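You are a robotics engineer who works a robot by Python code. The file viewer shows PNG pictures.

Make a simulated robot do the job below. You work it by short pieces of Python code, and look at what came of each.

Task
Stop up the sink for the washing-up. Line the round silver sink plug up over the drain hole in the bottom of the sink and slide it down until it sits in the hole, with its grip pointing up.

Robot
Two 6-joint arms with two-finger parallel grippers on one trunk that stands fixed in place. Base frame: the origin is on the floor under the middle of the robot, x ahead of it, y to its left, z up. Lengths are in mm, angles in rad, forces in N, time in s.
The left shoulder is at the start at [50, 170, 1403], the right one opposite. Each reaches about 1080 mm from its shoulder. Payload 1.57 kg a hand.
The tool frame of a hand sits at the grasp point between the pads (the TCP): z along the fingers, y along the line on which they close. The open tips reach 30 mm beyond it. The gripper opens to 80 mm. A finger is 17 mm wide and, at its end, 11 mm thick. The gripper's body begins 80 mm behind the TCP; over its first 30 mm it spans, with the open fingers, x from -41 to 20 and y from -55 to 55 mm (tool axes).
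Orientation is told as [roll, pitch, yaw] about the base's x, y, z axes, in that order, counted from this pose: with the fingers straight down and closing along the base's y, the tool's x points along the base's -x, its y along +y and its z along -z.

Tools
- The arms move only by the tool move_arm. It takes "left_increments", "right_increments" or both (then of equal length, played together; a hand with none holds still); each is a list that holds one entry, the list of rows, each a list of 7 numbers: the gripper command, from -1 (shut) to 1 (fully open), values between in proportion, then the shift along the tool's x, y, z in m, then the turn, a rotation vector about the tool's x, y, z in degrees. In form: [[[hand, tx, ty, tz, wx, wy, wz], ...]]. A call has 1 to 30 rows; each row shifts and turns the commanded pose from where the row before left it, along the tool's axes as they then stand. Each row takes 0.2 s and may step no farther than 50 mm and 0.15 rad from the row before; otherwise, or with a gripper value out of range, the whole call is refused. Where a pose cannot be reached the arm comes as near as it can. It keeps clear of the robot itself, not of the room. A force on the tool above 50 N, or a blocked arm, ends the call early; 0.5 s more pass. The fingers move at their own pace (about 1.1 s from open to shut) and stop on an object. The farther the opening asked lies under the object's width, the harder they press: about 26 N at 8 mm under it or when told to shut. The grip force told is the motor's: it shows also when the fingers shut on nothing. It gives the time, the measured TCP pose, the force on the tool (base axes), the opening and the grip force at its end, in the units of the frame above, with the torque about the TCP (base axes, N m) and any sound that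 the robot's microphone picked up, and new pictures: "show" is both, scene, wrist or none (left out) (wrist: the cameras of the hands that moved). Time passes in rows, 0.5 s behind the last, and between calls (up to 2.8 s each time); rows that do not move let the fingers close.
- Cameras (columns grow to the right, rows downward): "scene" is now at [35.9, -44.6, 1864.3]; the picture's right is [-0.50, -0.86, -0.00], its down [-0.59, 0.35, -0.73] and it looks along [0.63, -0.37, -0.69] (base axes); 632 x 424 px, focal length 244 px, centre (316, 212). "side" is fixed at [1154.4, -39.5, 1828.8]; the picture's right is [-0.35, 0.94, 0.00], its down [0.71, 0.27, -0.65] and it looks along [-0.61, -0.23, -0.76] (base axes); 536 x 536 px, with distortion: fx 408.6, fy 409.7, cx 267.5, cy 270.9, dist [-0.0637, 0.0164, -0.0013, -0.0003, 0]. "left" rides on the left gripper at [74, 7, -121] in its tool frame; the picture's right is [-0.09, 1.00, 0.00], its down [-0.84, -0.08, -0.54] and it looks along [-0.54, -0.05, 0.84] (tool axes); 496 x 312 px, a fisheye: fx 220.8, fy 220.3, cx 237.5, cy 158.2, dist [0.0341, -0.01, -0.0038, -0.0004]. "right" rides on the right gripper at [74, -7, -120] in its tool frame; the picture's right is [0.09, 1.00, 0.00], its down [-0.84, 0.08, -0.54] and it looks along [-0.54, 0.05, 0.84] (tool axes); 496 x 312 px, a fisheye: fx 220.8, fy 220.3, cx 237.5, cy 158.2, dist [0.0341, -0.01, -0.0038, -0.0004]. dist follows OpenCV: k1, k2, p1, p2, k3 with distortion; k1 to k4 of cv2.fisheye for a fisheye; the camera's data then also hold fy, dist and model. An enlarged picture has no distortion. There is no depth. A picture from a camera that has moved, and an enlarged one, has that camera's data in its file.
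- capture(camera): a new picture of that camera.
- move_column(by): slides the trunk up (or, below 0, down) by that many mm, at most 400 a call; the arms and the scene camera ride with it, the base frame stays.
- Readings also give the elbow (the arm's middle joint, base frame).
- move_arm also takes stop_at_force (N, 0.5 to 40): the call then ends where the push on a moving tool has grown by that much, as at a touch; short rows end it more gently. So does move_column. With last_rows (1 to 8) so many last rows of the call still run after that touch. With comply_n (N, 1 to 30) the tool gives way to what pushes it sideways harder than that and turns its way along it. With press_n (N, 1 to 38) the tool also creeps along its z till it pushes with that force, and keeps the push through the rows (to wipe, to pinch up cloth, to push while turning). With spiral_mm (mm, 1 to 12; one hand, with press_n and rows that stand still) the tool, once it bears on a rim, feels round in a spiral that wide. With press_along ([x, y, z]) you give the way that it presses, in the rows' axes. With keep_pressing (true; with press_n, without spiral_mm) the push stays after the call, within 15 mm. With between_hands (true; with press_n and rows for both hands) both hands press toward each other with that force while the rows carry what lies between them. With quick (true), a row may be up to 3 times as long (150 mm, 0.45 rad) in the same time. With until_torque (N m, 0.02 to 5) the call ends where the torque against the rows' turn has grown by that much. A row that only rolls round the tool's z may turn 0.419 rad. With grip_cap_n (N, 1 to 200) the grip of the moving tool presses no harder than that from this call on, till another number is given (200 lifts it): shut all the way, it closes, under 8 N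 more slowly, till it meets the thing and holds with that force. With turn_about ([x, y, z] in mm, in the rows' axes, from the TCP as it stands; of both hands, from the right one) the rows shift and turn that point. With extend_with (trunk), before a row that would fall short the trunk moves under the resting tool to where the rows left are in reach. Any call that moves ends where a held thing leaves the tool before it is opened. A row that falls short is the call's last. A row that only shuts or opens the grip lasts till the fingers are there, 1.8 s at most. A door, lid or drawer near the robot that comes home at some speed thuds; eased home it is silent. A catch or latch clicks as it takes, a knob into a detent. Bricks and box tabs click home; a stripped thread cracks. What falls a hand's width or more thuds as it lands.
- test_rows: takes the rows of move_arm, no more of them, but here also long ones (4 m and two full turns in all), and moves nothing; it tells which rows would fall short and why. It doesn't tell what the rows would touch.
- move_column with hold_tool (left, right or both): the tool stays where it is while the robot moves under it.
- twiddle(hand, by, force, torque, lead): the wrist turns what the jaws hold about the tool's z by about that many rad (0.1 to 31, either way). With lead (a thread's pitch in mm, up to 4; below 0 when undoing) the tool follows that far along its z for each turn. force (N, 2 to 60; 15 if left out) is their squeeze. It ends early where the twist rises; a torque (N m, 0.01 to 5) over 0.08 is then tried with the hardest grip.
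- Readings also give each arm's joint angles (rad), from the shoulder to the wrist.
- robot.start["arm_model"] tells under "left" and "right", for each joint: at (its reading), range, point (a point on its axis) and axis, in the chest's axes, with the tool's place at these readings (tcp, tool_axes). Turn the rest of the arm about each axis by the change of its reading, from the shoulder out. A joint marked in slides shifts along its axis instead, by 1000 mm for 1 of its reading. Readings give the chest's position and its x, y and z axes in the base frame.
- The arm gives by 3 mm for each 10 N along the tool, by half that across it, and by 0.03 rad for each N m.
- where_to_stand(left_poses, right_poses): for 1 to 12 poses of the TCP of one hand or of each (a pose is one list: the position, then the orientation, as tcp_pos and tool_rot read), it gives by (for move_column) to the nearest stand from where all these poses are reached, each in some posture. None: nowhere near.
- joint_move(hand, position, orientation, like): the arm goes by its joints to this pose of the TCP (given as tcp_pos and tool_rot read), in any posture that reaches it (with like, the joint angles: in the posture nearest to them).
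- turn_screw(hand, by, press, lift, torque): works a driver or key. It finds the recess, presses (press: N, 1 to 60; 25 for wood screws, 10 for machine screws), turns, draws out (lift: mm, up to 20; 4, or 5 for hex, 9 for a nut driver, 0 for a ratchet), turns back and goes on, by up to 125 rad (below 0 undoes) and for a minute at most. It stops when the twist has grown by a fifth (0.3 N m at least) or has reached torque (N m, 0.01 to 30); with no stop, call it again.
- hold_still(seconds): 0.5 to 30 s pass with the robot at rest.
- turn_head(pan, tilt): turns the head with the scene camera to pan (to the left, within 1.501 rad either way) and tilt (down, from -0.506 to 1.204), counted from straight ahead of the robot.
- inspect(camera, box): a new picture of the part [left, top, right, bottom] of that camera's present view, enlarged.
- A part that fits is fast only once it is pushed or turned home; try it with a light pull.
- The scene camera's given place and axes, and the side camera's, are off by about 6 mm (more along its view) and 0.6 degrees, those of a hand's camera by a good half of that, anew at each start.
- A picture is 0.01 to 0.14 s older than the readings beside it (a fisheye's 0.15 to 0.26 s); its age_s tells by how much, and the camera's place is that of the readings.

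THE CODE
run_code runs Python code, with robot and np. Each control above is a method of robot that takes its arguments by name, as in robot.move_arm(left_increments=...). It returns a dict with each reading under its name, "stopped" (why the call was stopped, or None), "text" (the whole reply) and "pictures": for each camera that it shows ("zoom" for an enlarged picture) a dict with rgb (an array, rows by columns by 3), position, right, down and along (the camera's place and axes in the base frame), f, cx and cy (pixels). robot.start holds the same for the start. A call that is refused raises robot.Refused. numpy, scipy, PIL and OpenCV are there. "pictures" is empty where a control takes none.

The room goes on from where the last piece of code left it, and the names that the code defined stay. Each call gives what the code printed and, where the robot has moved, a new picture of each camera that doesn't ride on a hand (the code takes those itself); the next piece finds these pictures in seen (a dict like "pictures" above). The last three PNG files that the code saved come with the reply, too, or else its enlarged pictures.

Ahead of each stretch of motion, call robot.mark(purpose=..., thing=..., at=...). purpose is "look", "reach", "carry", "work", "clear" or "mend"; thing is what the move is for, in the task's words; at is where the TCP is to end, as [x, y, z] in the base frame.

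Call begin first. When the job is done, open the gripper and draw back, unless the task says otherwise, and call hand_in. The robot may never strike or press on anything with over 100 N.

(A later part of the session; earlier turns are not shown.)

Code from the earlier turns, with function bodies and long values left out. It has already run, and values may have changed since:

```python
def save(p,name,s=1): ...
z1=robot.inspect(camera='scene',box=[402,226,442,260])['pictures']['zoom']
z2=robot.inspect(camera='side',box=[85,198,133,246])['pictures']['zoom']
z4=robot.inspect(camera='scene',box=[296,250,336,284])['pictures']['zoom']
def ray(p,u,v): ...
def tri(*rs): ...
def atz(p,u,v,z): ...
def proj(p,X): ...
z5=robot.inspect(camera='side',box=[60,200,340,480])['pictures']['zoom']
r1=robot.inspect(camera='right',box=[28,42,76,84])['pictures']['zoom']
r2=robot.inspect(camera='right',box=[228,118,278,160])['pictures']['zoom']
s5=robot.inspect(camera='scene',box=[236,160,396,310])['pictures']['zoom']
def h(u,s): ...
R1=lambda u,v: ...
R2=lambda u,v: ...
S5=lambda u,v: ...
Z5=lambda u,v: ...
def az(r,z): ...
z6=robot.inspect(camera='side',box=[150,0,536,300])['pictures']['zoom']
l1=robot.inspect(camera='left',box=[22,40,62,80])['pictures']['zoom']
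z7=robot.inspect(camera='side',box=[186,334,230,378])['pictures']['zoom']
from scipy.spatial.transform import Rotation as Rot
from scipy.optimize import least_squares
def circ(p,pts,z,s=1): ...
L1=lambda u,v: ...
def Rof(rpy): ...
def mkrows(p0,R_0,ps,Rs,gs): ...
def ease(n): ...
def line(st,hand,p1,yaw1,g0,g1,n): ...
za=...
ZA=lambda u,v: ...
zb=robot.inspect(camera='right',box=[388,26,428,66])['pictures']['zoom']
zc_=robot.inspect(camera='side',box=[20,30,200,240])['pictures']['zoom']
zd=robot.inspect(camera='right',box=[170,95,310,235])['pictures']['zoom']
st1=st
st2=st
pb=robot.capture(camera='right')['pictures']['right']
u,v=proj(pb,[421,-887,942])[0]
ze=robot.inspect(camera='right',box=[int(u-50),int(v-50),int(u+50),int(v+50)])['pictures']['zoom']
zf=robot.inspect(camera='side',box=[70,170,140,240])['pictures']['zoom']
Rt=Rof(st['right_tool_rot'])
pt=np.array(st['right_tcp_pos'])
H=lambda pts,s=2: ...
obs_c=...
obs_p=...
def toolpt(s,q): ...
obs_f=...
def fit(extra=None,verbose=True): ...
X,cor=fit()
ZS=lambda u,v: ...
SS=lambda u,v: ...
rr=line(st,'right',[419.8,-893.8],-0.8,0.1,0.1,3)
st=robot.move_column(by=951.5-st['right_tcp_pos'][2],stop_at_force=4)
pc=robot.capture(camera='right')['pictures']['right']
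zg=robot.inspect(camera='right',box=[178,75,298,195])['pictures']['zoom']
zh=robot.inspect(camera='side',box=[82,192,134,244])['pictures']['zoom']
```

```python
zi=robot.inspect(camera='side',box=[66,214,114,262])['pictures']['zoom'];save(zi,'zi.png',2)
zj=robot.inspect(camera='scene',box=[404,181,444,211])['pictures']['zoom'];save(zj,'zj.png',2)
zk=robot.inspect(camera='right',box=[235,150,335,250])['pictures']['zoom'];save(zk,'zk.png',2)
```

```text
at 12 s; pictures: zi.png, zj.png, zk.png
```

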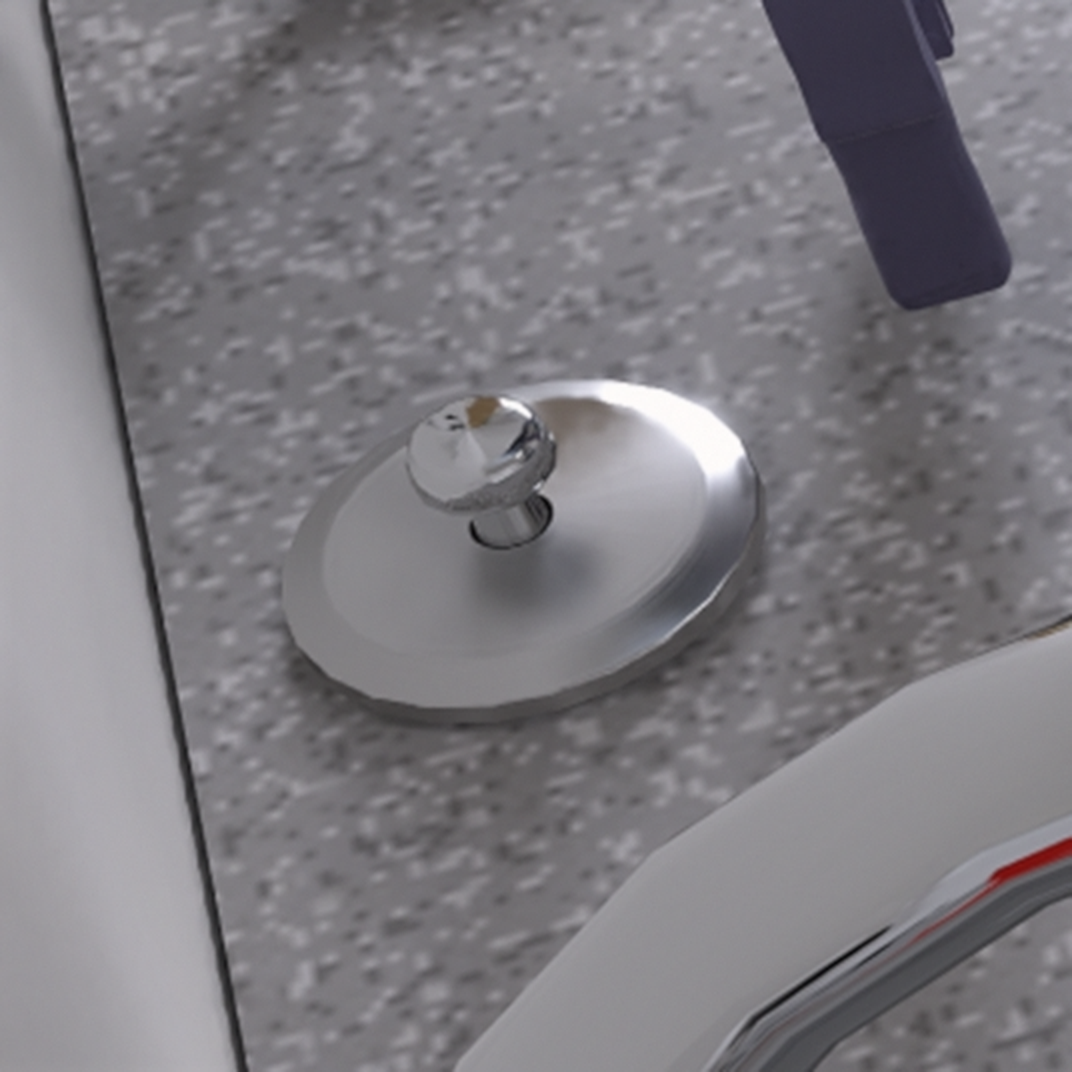

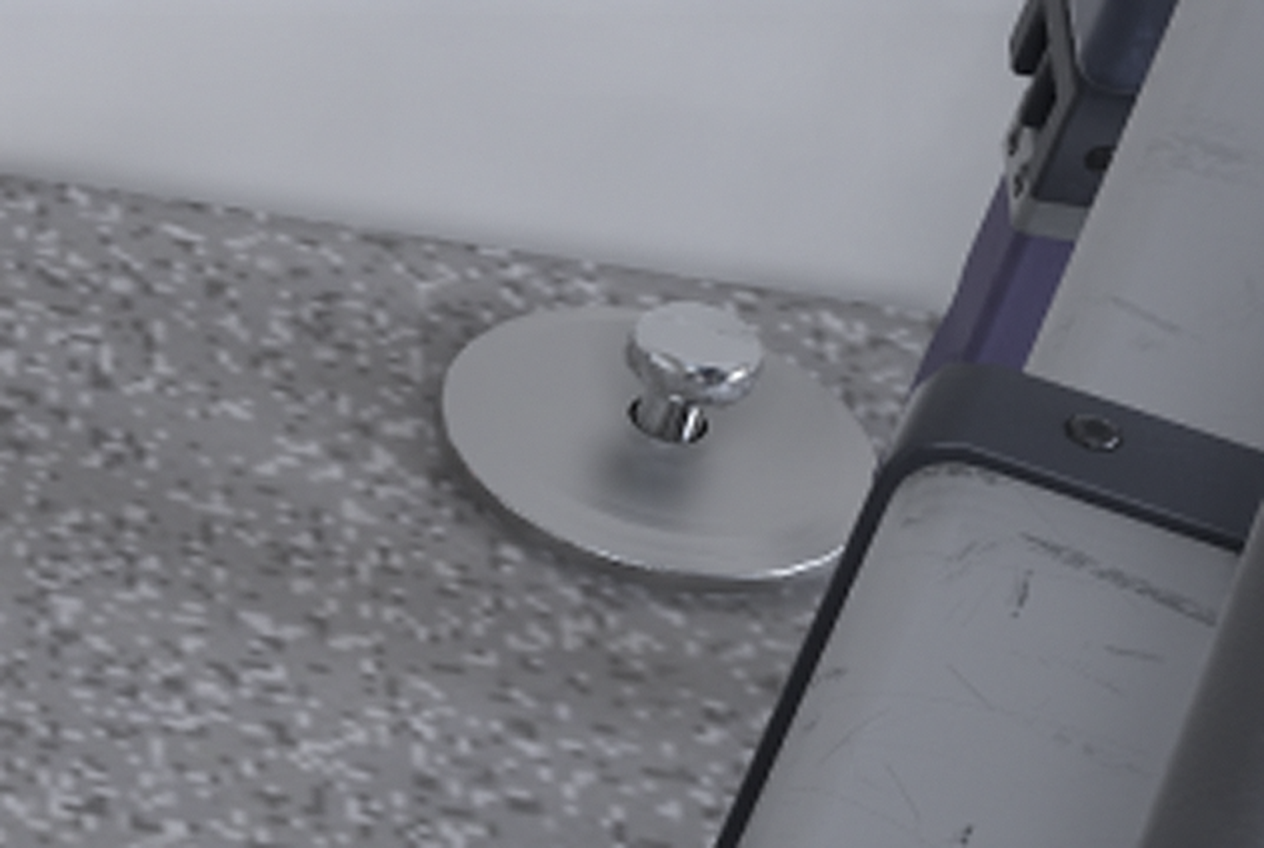

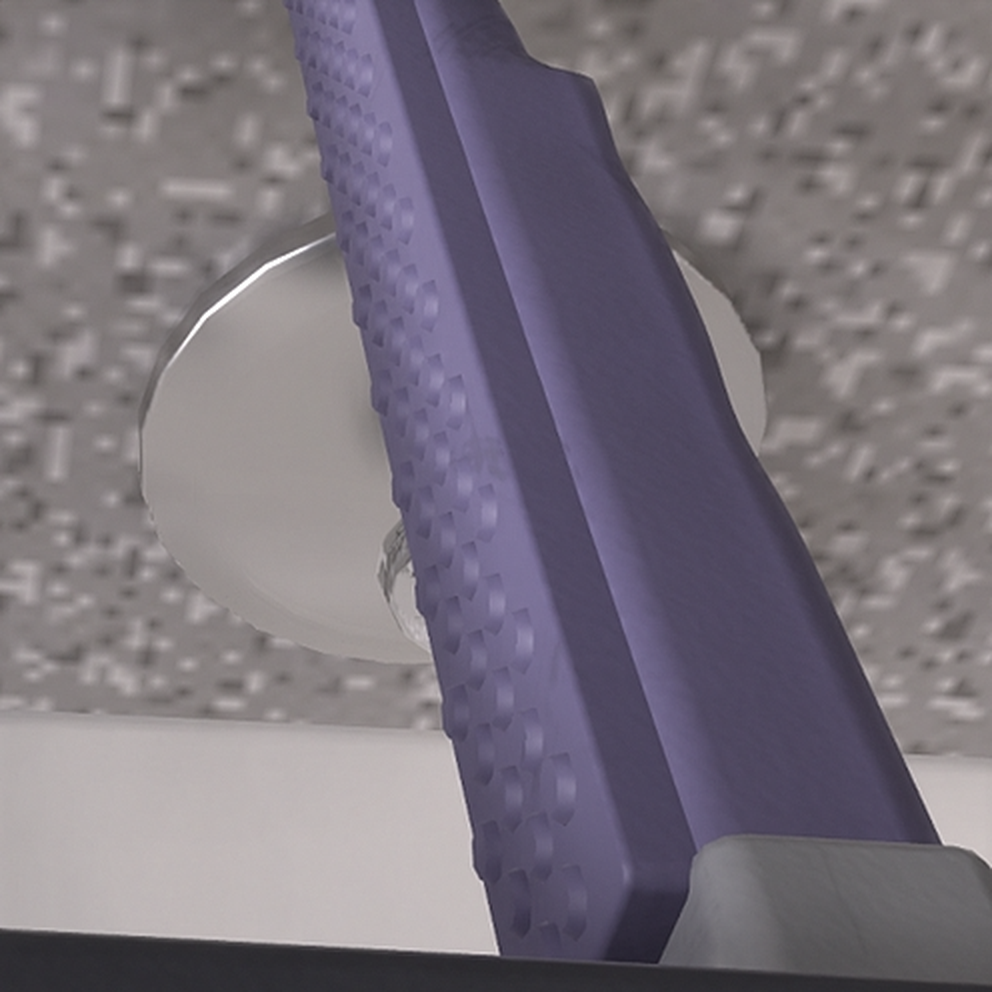

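```python
ci=cor(zi,'side','sd');cj=cor(zj,'scene');ck=cor(zk,'right')
pi_=[(283,580),(315,505),(600,379),(700,405),(756,490),(720,590),(600,677),(470,708),(375,698),(300,645)]
pj_=[(442,400),(475,340),(570,306),(830,400),(876,465),(820,563),(750,579),(600,555),(490,487)]
pk_=[(141,450),(160,375),(203,320),(267,266),(330,236),(725,295),(762,355),(765,420),(175,555),(270,632),(400,663)]
print(circ(ci,pi_,X[2],2),circ(cj,pj_,X[2],2),circ(ck,pk_,X[2],2))
print('knob',tri(ray(ci,h(473,2),h(438,2)),ray(cj,h(698,2),h(334,2))),atz(ci,h(473,2),h(438,2),X[2]+X[4]))
print('stem',tri(ray(ci,h(511,2),h(521,2)),ray(cj,h(668,2),h(419,2))))
# counter height from a texture spot seen twice
print('spot',tri(ray(cor(ze,'right','r2'),h(828,2),h(247,2)),ray(cor(zg,'right'),h(918,2),h(208,2))))
for zc in (900,905):
    W=np.array([atz(ci,h(u,2),h(v,2),zc) for u,v in[(42,0),(130,480),(240,1070)]]+[az(ZS(195,900),zc)]+[atz(cj,h(u,2),h(v,2),zc) for u,v in[(0,175),(930,315)]]+[atz(ck,h(u,2),h(v,2),zc) for u,v in[(0,708),(440,730),(990,757)]])
    print(W)
    eu=W[3]-W[0];eu/=np.linalg.norm(eu);ev=np.array([eu[1],-eu[0],0]);print(eu,ev,np.arctan2(ev[1],ev[0]),W@ev,np.r_[circ(ci,pi_,X[2],2)[0][:2],0]@ev)
zl=robot.inspect(camera='side',box=[30,115,160,245])['pictures']['zoom'];save(zl,'zl.png',2)
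zm=robot.inspect(camera='scene',box=[410,135,510,215])['pictures']['zoom'];save(zm,'zm.png',2)
pt=np.array(st['right_tcp_pos'])
print('wrist px',(proj(cor(zl,'side','sd'),[pt+[0,0,220]+ev*k for k in(0,30,40,50)])+.5)*2)
print('flange px',(proj(cor(zl,'side','sd'),[pt+[0,0,150]+ev*k for k in(0,30,40,50)])+.5)*2)
print('body px',(proj(cor(zl,'side','sd'),[pt+[0,0,95]+ev*k for k in(0,30,40,50)])+.5)*2)
```

```text
(array([ 504.371, -907.499,   33.643]), np.float64(0.3899807152989183)) (array([ 504.807, -906.703,   33.283]), np.float64(0.8347767279144946)) (array([ 502.852, -906.095,   33.309]), np.float64(0.2829957585207268))
knob (array([ 505.062, -906.093,  935.402]), [np.float64(0.05296703427899802), np.float64(0.052967034279010616)]) [ 504.357 -907.061  934.484]
stem (array([ 504.761, -906.976,  917.837]), [np.float64(0.18217489727882472), np.float64(0.18217489727844313)])
spot (array([ 421.79 , -846.2  ,  914.024]), [np.float64(0.29338346567154194), np.float64(0.2933834656714973)])
[[  421.115 -1066.355   900.   ]
 [  504.5    -983.423   900.   ]
 [  596.02   -892.069   900.   ]
 [ 1067.292  -422.227   900.   ]
 [  619.337  -881.119   900.   ]
 [  512.721  -986.866   900.   ]
 [  514.719  -981.235   900.   ]
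 [  555.263  -940.323   900.   ]
 [  606.725  -888.254   900.   ]]
[ 0.708  0.706 -0.   ] [ 0.706 -0.708  0.   ] -0.7869861896395932 [1052.523 1052.657 1052.569 1052.523 1061.275 1060.899 1058.322 1057.97
 1057.424] 998.7942279532891
[[  425.075 -1060.799   905.   ]
 [  508.006  -978.319   905.   ]
 [  599.028  -887.462   905.   ]
 [ 1067.735  -420.177   905.   ]
 [  615.325  -875.418   905.   ]
 [  509.439  -980.439   905.   ]
 [  510.138  -977.128   905.   ]
 [  549.47   -937.439   905.   ]
 [  599.392  -886.927   905.   ]]
[0.708 0.706 0.   ] [ 0.706 -0.708  0.   ] -0.786986189639593 [1051.384 1051.518 1051.429 1051.384 1054.405 1054.031 1052.178 1051.838
 1051.308] 998.7942279532891
wrist px [[428.129 345.027]
 [339.5   365.95 ]
 [309.687 372.988]
 [279.738 380.058]]
flange px [[497.441 509.46 ]
 [413.28  530.508]
 [384.981 537.585]
 [356.559 544.693]]
body px [[547.673 628.629]
 [466.721 649.704]
 [439.51  656.789]
 [412.184 663.903]]
at 12 s; pictures: zl.png, zm.png
```

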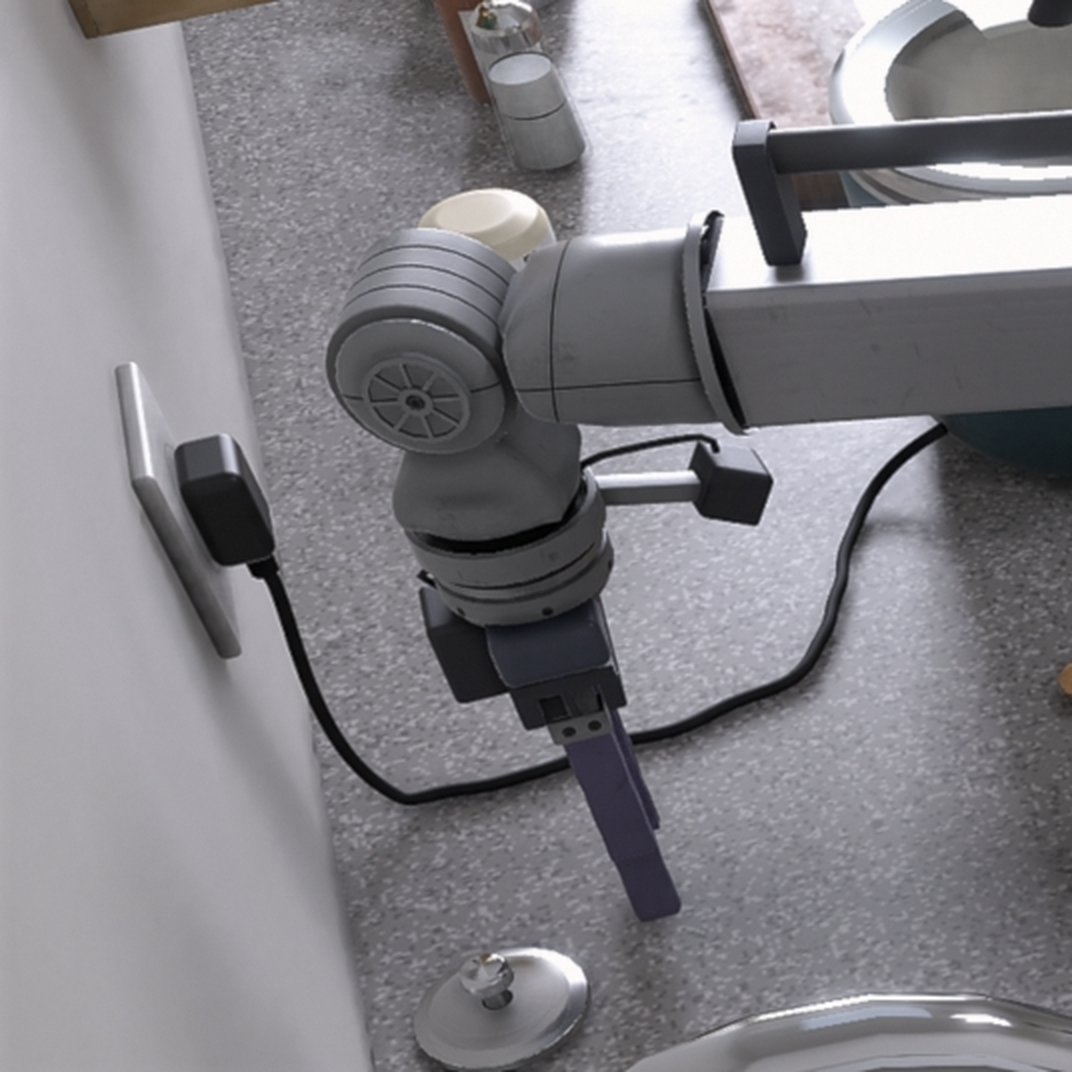

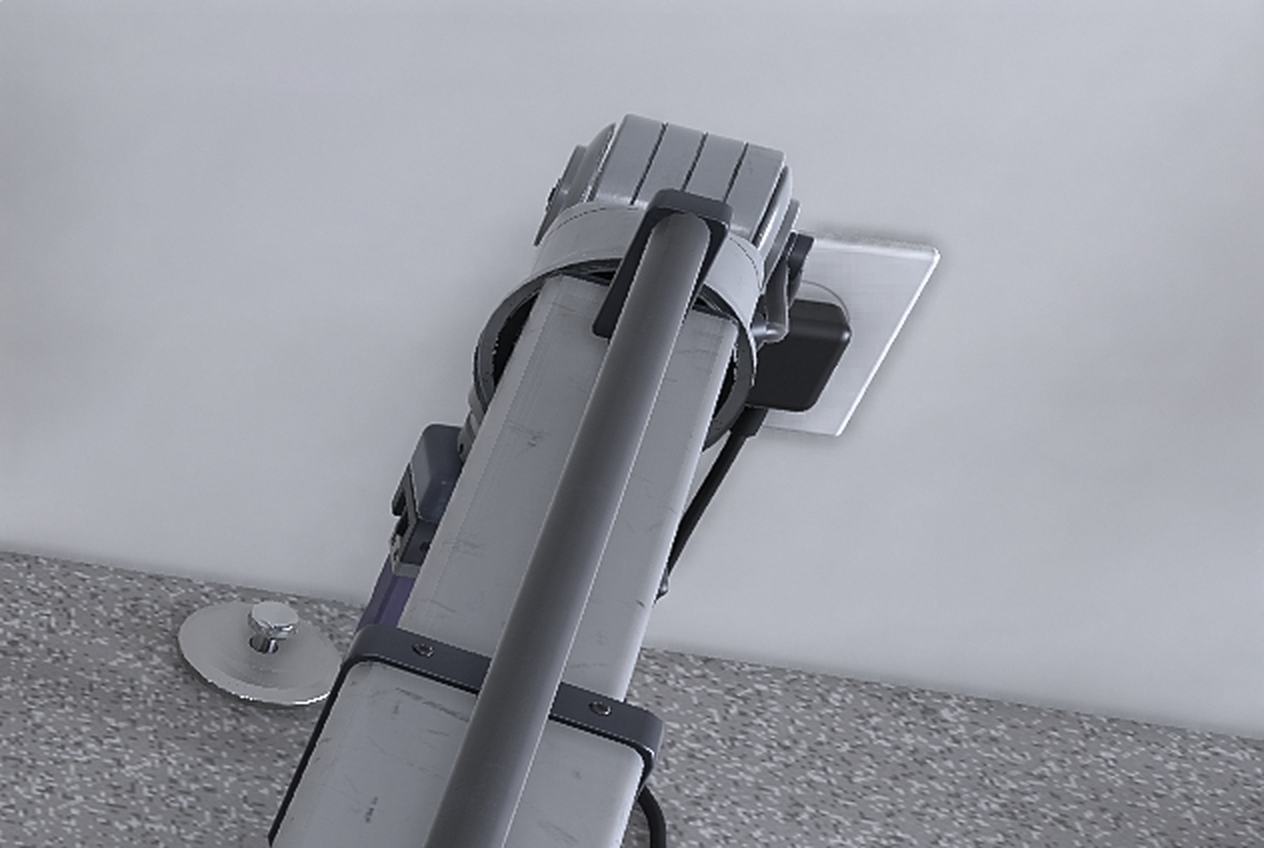

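```python
def bez(P,s):
    P=[np.array(p,float) for p in P]
    while len(P)>1: P=[a+(b-a)*s for a,b in zip(P[:-1],P[1:])]
    return P[0]
def level(st,ctrl,yaw1,g0,g1,n):
    p0=np.array(st['right_tcp_pos'],float);y0=st['right_tool_rot'][2];e=ease(n)
    ps=[np.r_[bez([p0[:2]]+list(ctrl),s),p0[2]] for s in e]
    return mkrows(p0,Rof([0,0,y0]),ps,[Rof([0,0,y0+(yaw1-y0)*s]) for s in e],[g0+(g1-g0)*s for s in e]),np.array(ps)
P=np.array([504.2,-906.8])
rr,ps=level(st,[P-ev[:2]*62,P],-0.79,0.1,0.1,8)
print(np.c_[(ps[:,:2]-P)@eu[:2],(ps[:,:2]-P)@ev[:2]])
t=robot.test_rows(right_increments=[rr]);print(t['text'])
if 'short' not in t['text']:
    robot.mark(purpose='reach',thing='sink plug',at=[504,-907,951])
    st=robot.move_arm(right_increments=[rr]);print(st['text']);st4=st
    zg=robot.inspect(camera='right',box=[168,70,308,210])['pictures']['zoom'];save(zg,'zg.png',2)
    zh=robot.inspect(camera='side',box=[64,208,116,260])['pictures']['zoom'];save(zh,'zh.png',2)
    zl=robot.inspect(camera='side',box=[20,130,150,260])['pictures']['zoom'];save(zl,'zl.png',2)
```

```text
[[-44.069 -67.283]
 [-34.698 -64.901]
 [-22.763 -58.869]
 [-11.906 -47.952]
 [ -4.537 -32.92 ]
 [ -1.021 -16.954]
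 [ -0.069  -4.638]
 [  0.      0.   ]]
every row is in reach
time_s: 14.0
left_tcp_pos: [542.2, 169.7, 952.0]
left_tool_rot: [0.0, 0.0, -0.001]
left_contact_force: [-1.4, 0.1, -0.4]
left_torque: [0.01, -0.03, 0.0]
left_width: 79.9
left_gripper_force: 0.0
left_joint angles: [-0.002, 0.0, 0.033, 0.059, 0.0, -1.571, 0.002]
left_elbow: [441.6, 170.4, 1172.4]
right_tcp_pos: [502.4, -906.6, 950.7]
right_tool_rot: [-0.003, -0.003, -0.786]
right_contact_force: [-1.0, 0.1, 0.4]
right_torque: [-0.01, 0.01, -0.01]
right_width: 44.0
right_gripper_force: 0.2
right_joint angles: [1.019, 0.0, 0.234, 0.229, -0.002, -1.567, -0.232]
right_elbow: [451.1, -819.1, 1172.4]
right joints allow a turn about the tool's z of: [3.142, -2.618]
trunk travel left (down, up): [-677.0, 293.0]
chest position: [0.3, -1.2, 1171.2]
chest axes: [[1.0, 0.0, -0.0002], [0.0, 1.0, 0.001], [0.0002, -0.001, 1.0]]
head pan, tilt: [-0.527, 0.757]
at 14 s; pictures: scene, side, zg.png, zh.png, zl.png
```

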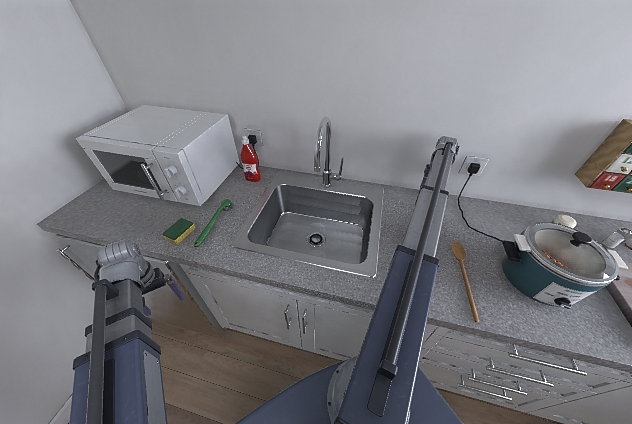

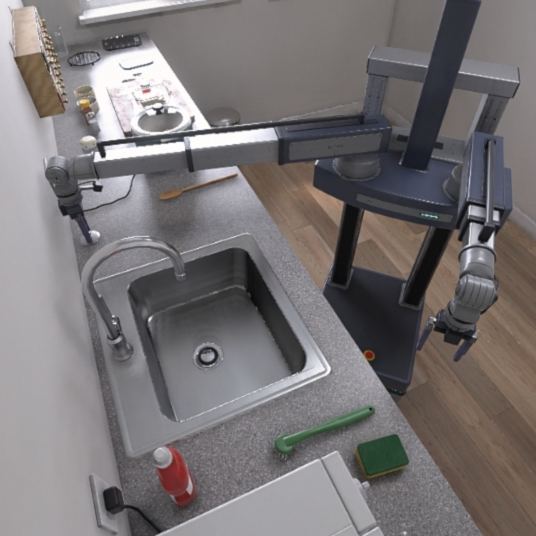

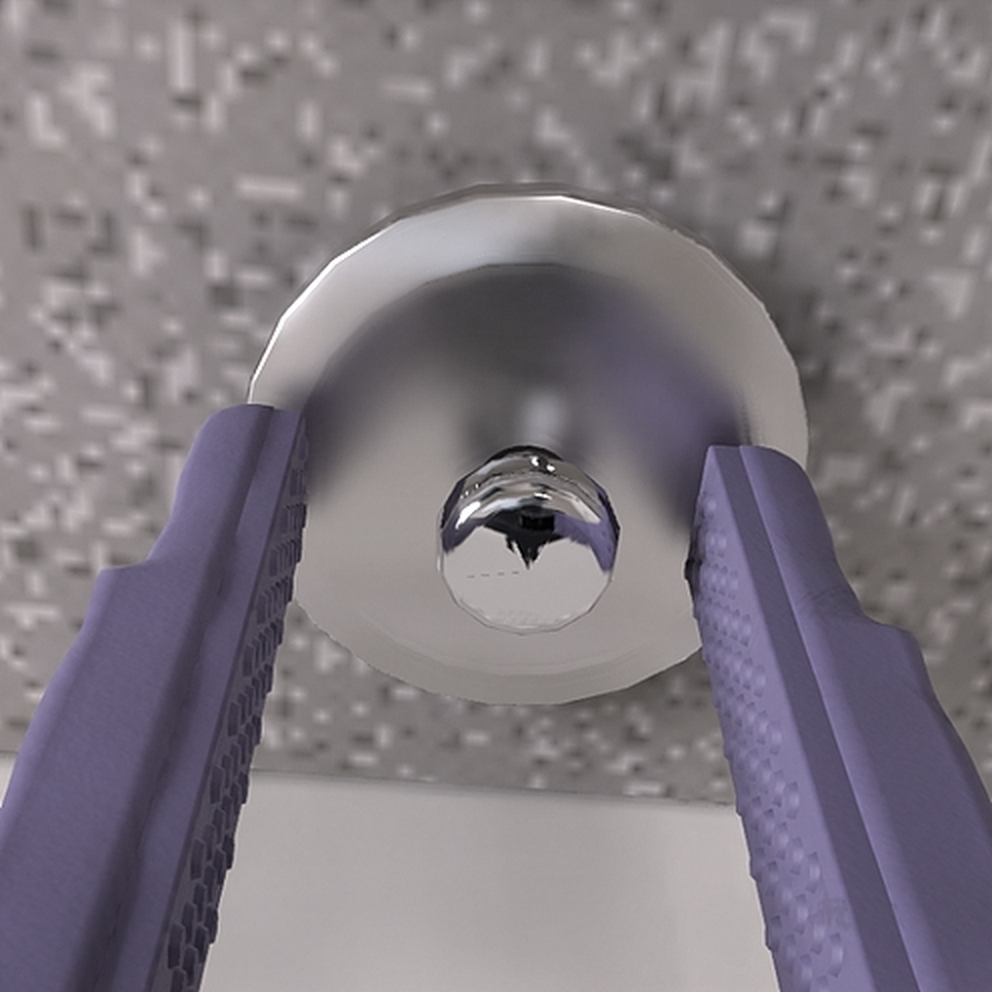

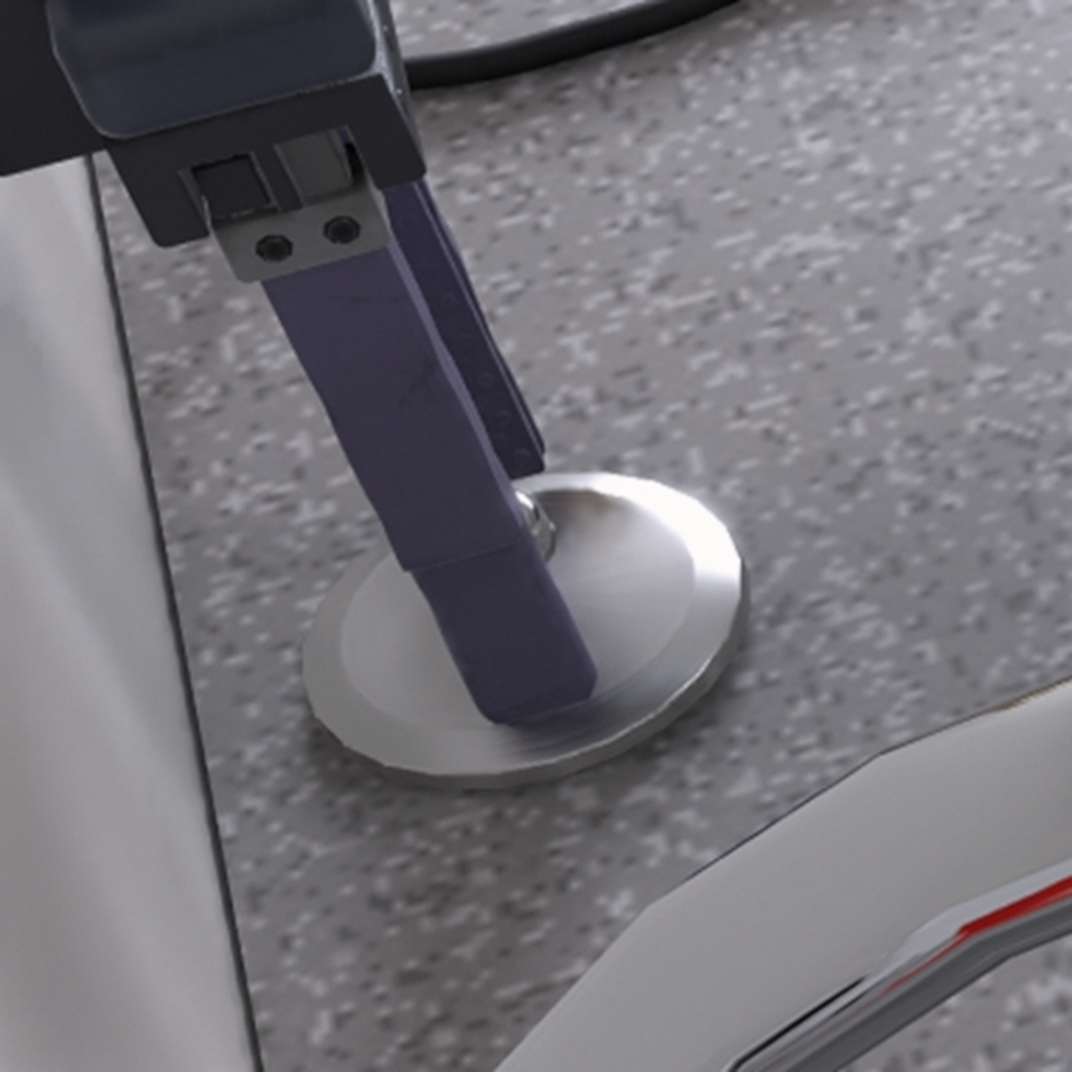

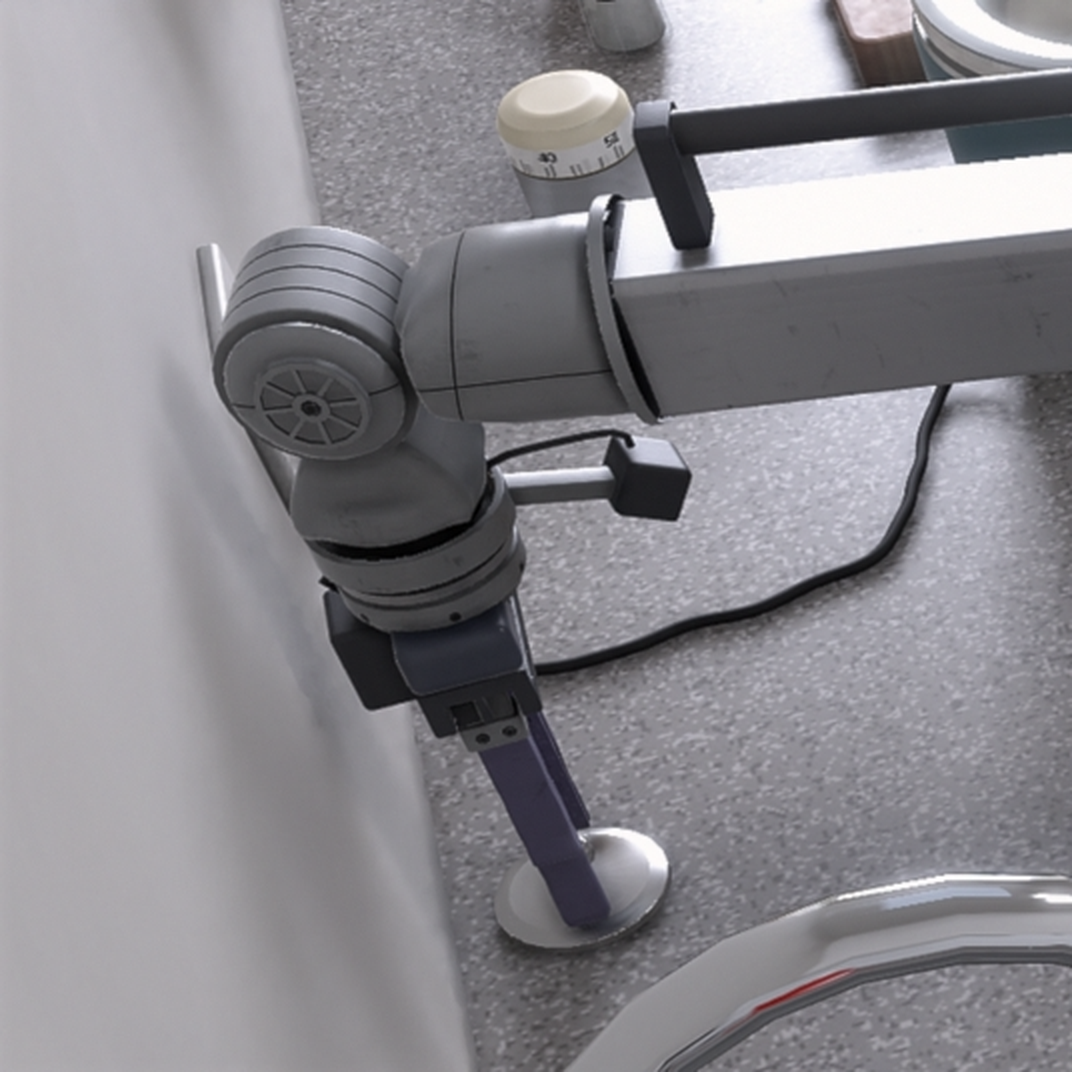

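```python
cg=cor(zg,'right')
pg=[(250,400),(282,318),(335,259),(400,218),(475,197),(560,196),(640,214),(760,305),(797,375),(807,440),(680,660),(530,704),(380,675),(312,620)]
for z in (911,913.3): print(circ(cg,pg,z,2))
c,_=circ(cg,pg,912.5,2)
Rt=Rof(st['right_tool_rot']);pt=np.array(st['right_tcp_pos'])
off=Rt.T@(np.r_[c[:2],912.5]-pt);print('plug in tool',off,'knob',Rt.T@(atz(cg,h(527,2),h(571,2),934)-pt))
print('cam in tool',Rt.T@(zg['position']-pt))
print('tips',[Rt.T@(atz(cg,h(u,2),h(v,2),pt[2]-30)-pt) for u,v in[(710,447),(303,413),(685,570)]])
robot.mark(purpose='reach',thing='sink plug',at=[504,-905,951])
st=robot.move_arm(right_increments=[[[-0.1,0.0002,0.0015,0,0,0,0],[-0.3,0.0002,0.0012,0,0,0,0],[-1,0,0,0,0,0,0]]]);print(st['text']);st5=st
zn=robot.inspect(camera='right',box=[168,70,308,210])['pictures']['zoom'];save(zn,'zg.png',2)
zo=robot.inspect(camera='side',box=[64,208,116,260])['pictures']['zoom'];save(zo,'zh.png',2)
```

```text
(array([ 505.314, -907.281,   34.158]), np.float64(0.5607403760116725))
(array([ 504.396, -906.576,   33.657]), np.float64(0.5525181140443323))
plug in tool [-1.678  1.597 38.201] knob [-2.272  1.658 16.702]
cam in tool [  73.456   -6.489 -121.002]
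tips [array([ 7.955, 21.522, 29.912]), array([  7.913, -24.091,  30.049]), array([-8.133, 21.326, 29.961])]
time_s: 15.2
left_tcp_pos: [542.2, 169.6, 952.0]
left_tool_rot: [0.0, 0.0, -0.001]
left_contact_force: [-0.4, -0.1, -0.7]
left_torque: [0.01, -0.02, 0.0]
left_width: 79.9
left_gripper_force: 0.1
left_joint angles: [-0.002, 0.0, 0.033, 0.059, 0.0, -1.571, 0.002]
left_elbow: [441.6, 170.4, 1172.4]
right_tcp_pos: [504.6, -903.4, 950.2]
right_tool_rot: [-0.001, -0.001, -0.786]
right_contact_force: [0.4, -0.7, 0.2]
right_torque: [-0.01, -0.01, 0.0]
right_width: 19.7
right_gripper_force: 25.9
right_joint angles: [1.016, 0.0, 0.234, 0.229, -0.002, -1.569, -0.229]
right_elbow: [453.2, -817.2, 1172.7]
right joints allow a turn about the tool's z of: [3.142, -2.793]
trunk travel left (down, up): [-677.0, 293.0]
chest position: [0.3, -1.2, 1171.2]
chest axes: [[1.0, 0.0, -0.0002], [0.0, 1.0, 0.0011], [0.0002, -0.0011, 1.0]]
head pan, tilt: [-0.527, 0.757]
at 15 s; pictures: scene, side, zg.png, zh.png
```

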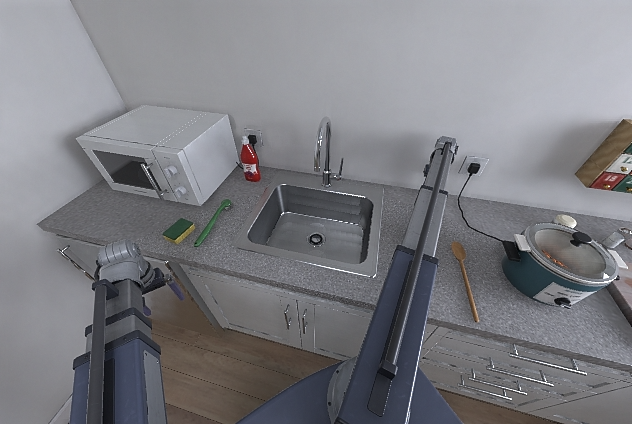

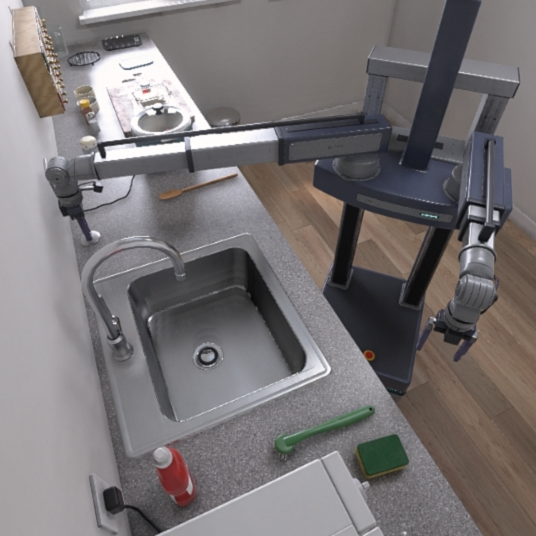

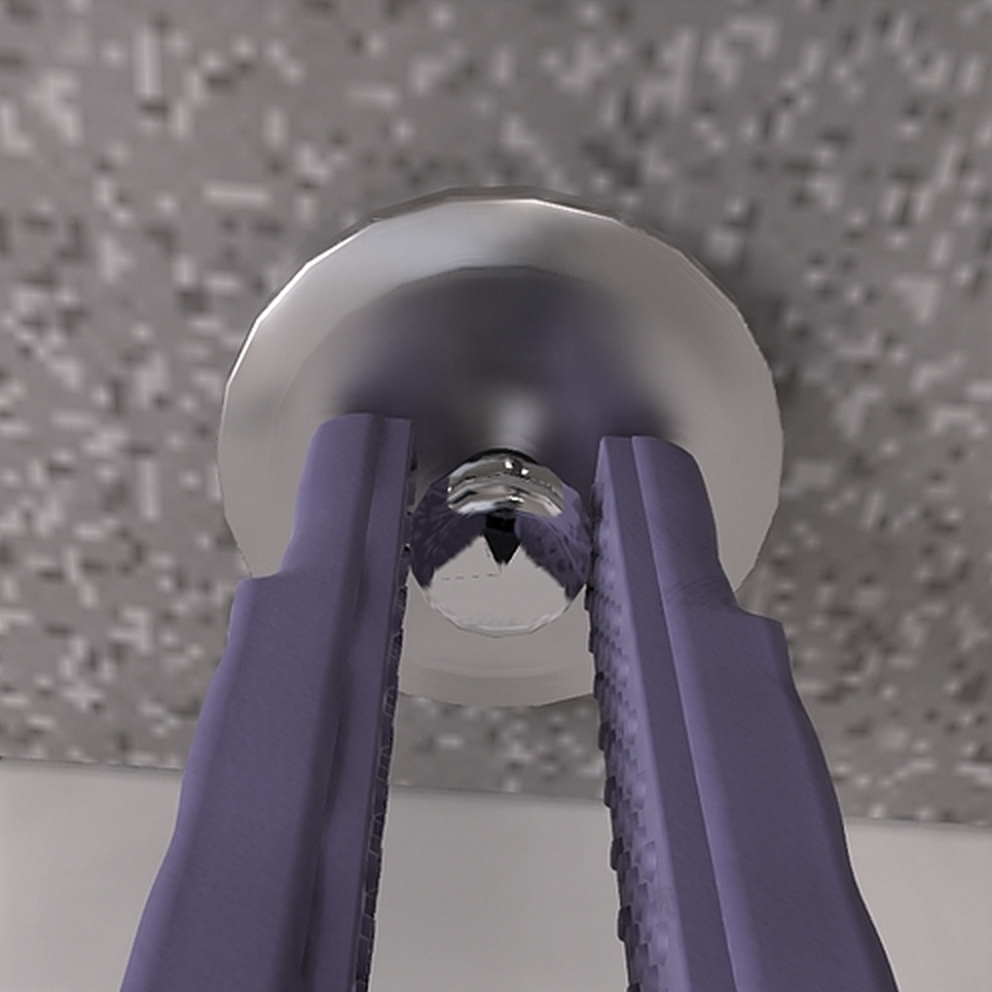

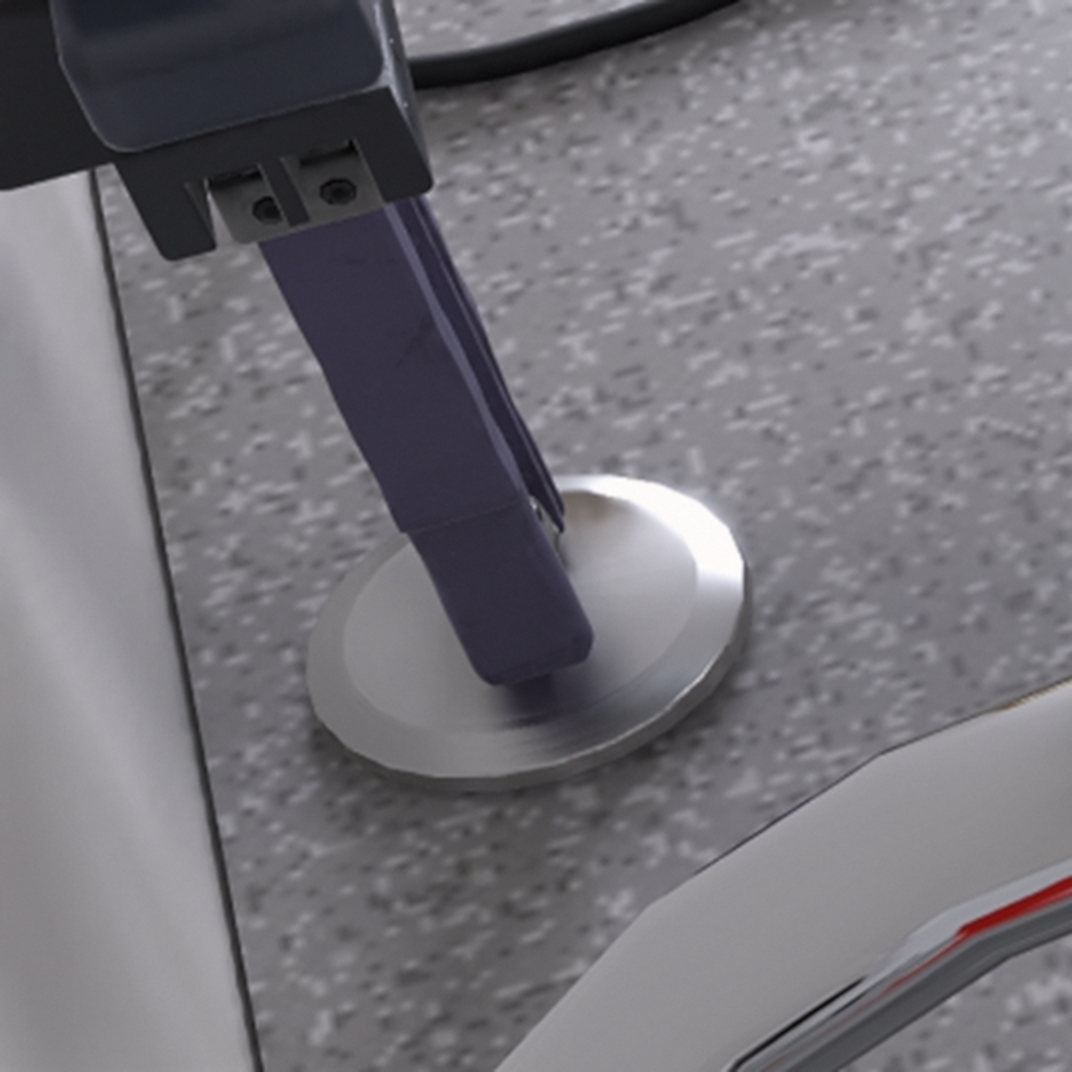

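```python
uv=lambda p:np.array([np.dot(p[:2],eu[:2]),np.dot(p[:2],ev[:2])])
for n,q in dict(right_wall=(420,200),front_wall=(720,330),left_wall=(600,630),back_wall=(275,470),edge1=(650,0),edge2=(905,385)).items(): print(n,uv(az(ZS(*q),908)))
print('spout',uv([678.2,-440.4]),'drain',uv(X[5:7]),'lever',uv(tri(SS(763,216),ZS(141,306))[0]),'left hand',uv(st['left_tcp_pos']),'shoulder',uv([49,-170]))
print('chest corner',atz(cor(z6,'side','sd'),h(468,2),h(290,2),1293),uv(atz(cor(z6,'side','sd'),h(468,2),h(290,2),1293)))
robot.mark(purpose='carry',thing='sink plug',at=[666,-429,784])
st=robot.move_column(by=45);print(st['text']);st6=st
zp=robot.inspect(camera='right',box=[168,70,308,210])['pictures']['zoom'];save(zp,'zg.png',2)
zq=robot.inspect(camera='side',box=[60,198,112,250])['pictures']['zoom'];save(zq,'zh.png',2)
pl=robot.capture(camera='left')['pictures']['left'];print(proj(pl,[504,-906,955]));save(pl,'a.png',2)
```

```text
right_wall [-61.172 743.934]
front_wall [192.756 550.617]
left_wall [400.456 745.775]
back_wall [169.704 933.617]
edge1 [-237.825  431.473]
edge2 [308.005 434.018]
spout [169.406 790.702] drain [168.294 775.957] lever [102.72  976.861] left hand [503.736 262.668] shoulder [-85.314 154.992]
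chest corner [ 109.71  -292.467 1293.   ] [-128.777  284.587]
time_s: 16.4
left_tcp_pos: [539.6, 168.4, 995.5]
left_tool_rot: [0.0, 0.001, -0.001]
left_contact_force: [-0.5, 0.7, -0.1]
left_torque: [0.02, -0.02, 0.02]
left_width: 79.9
left_gripper_force: 0.0
left_joint angles: [-0.002, 0.0, 0.033, 0.059, 0.0, -1.571, 0.002]
left_elbow: [437.5, 168.3, 1217.3]
right_tcp_pos: [503.4, -904.7, 995.5]
right_tool_rot: [-0.003, -0.001, -0.786]
right_contact_force: [0.0, -0.4, -0.8]
right_torque: [0.02, 0.01, -0.02]
right_width: 19.7
right_gripper_force: 26.2
right_joint angles: [1.016, 0.0, 0.234, 0.229, -0.002, -1.569, -0.23]
right_elbow: [449.9, -815.6, 1218.1]
trunk travel left (down, up): [-722.0, 248.0]
chest position: [-0.5, -1.7, 1215.9]
chest axes: [[1.0, 0.0, -0.0003], [0.0, 1.0, 0.0011], [0.0003, -0.0011, 1.0]]
head pan, tilt: [-0.527, 0.757]
[[-66.171 165.421]]
at 16 s; pictures: scene, side, zg.png, zh.png, a.png
```

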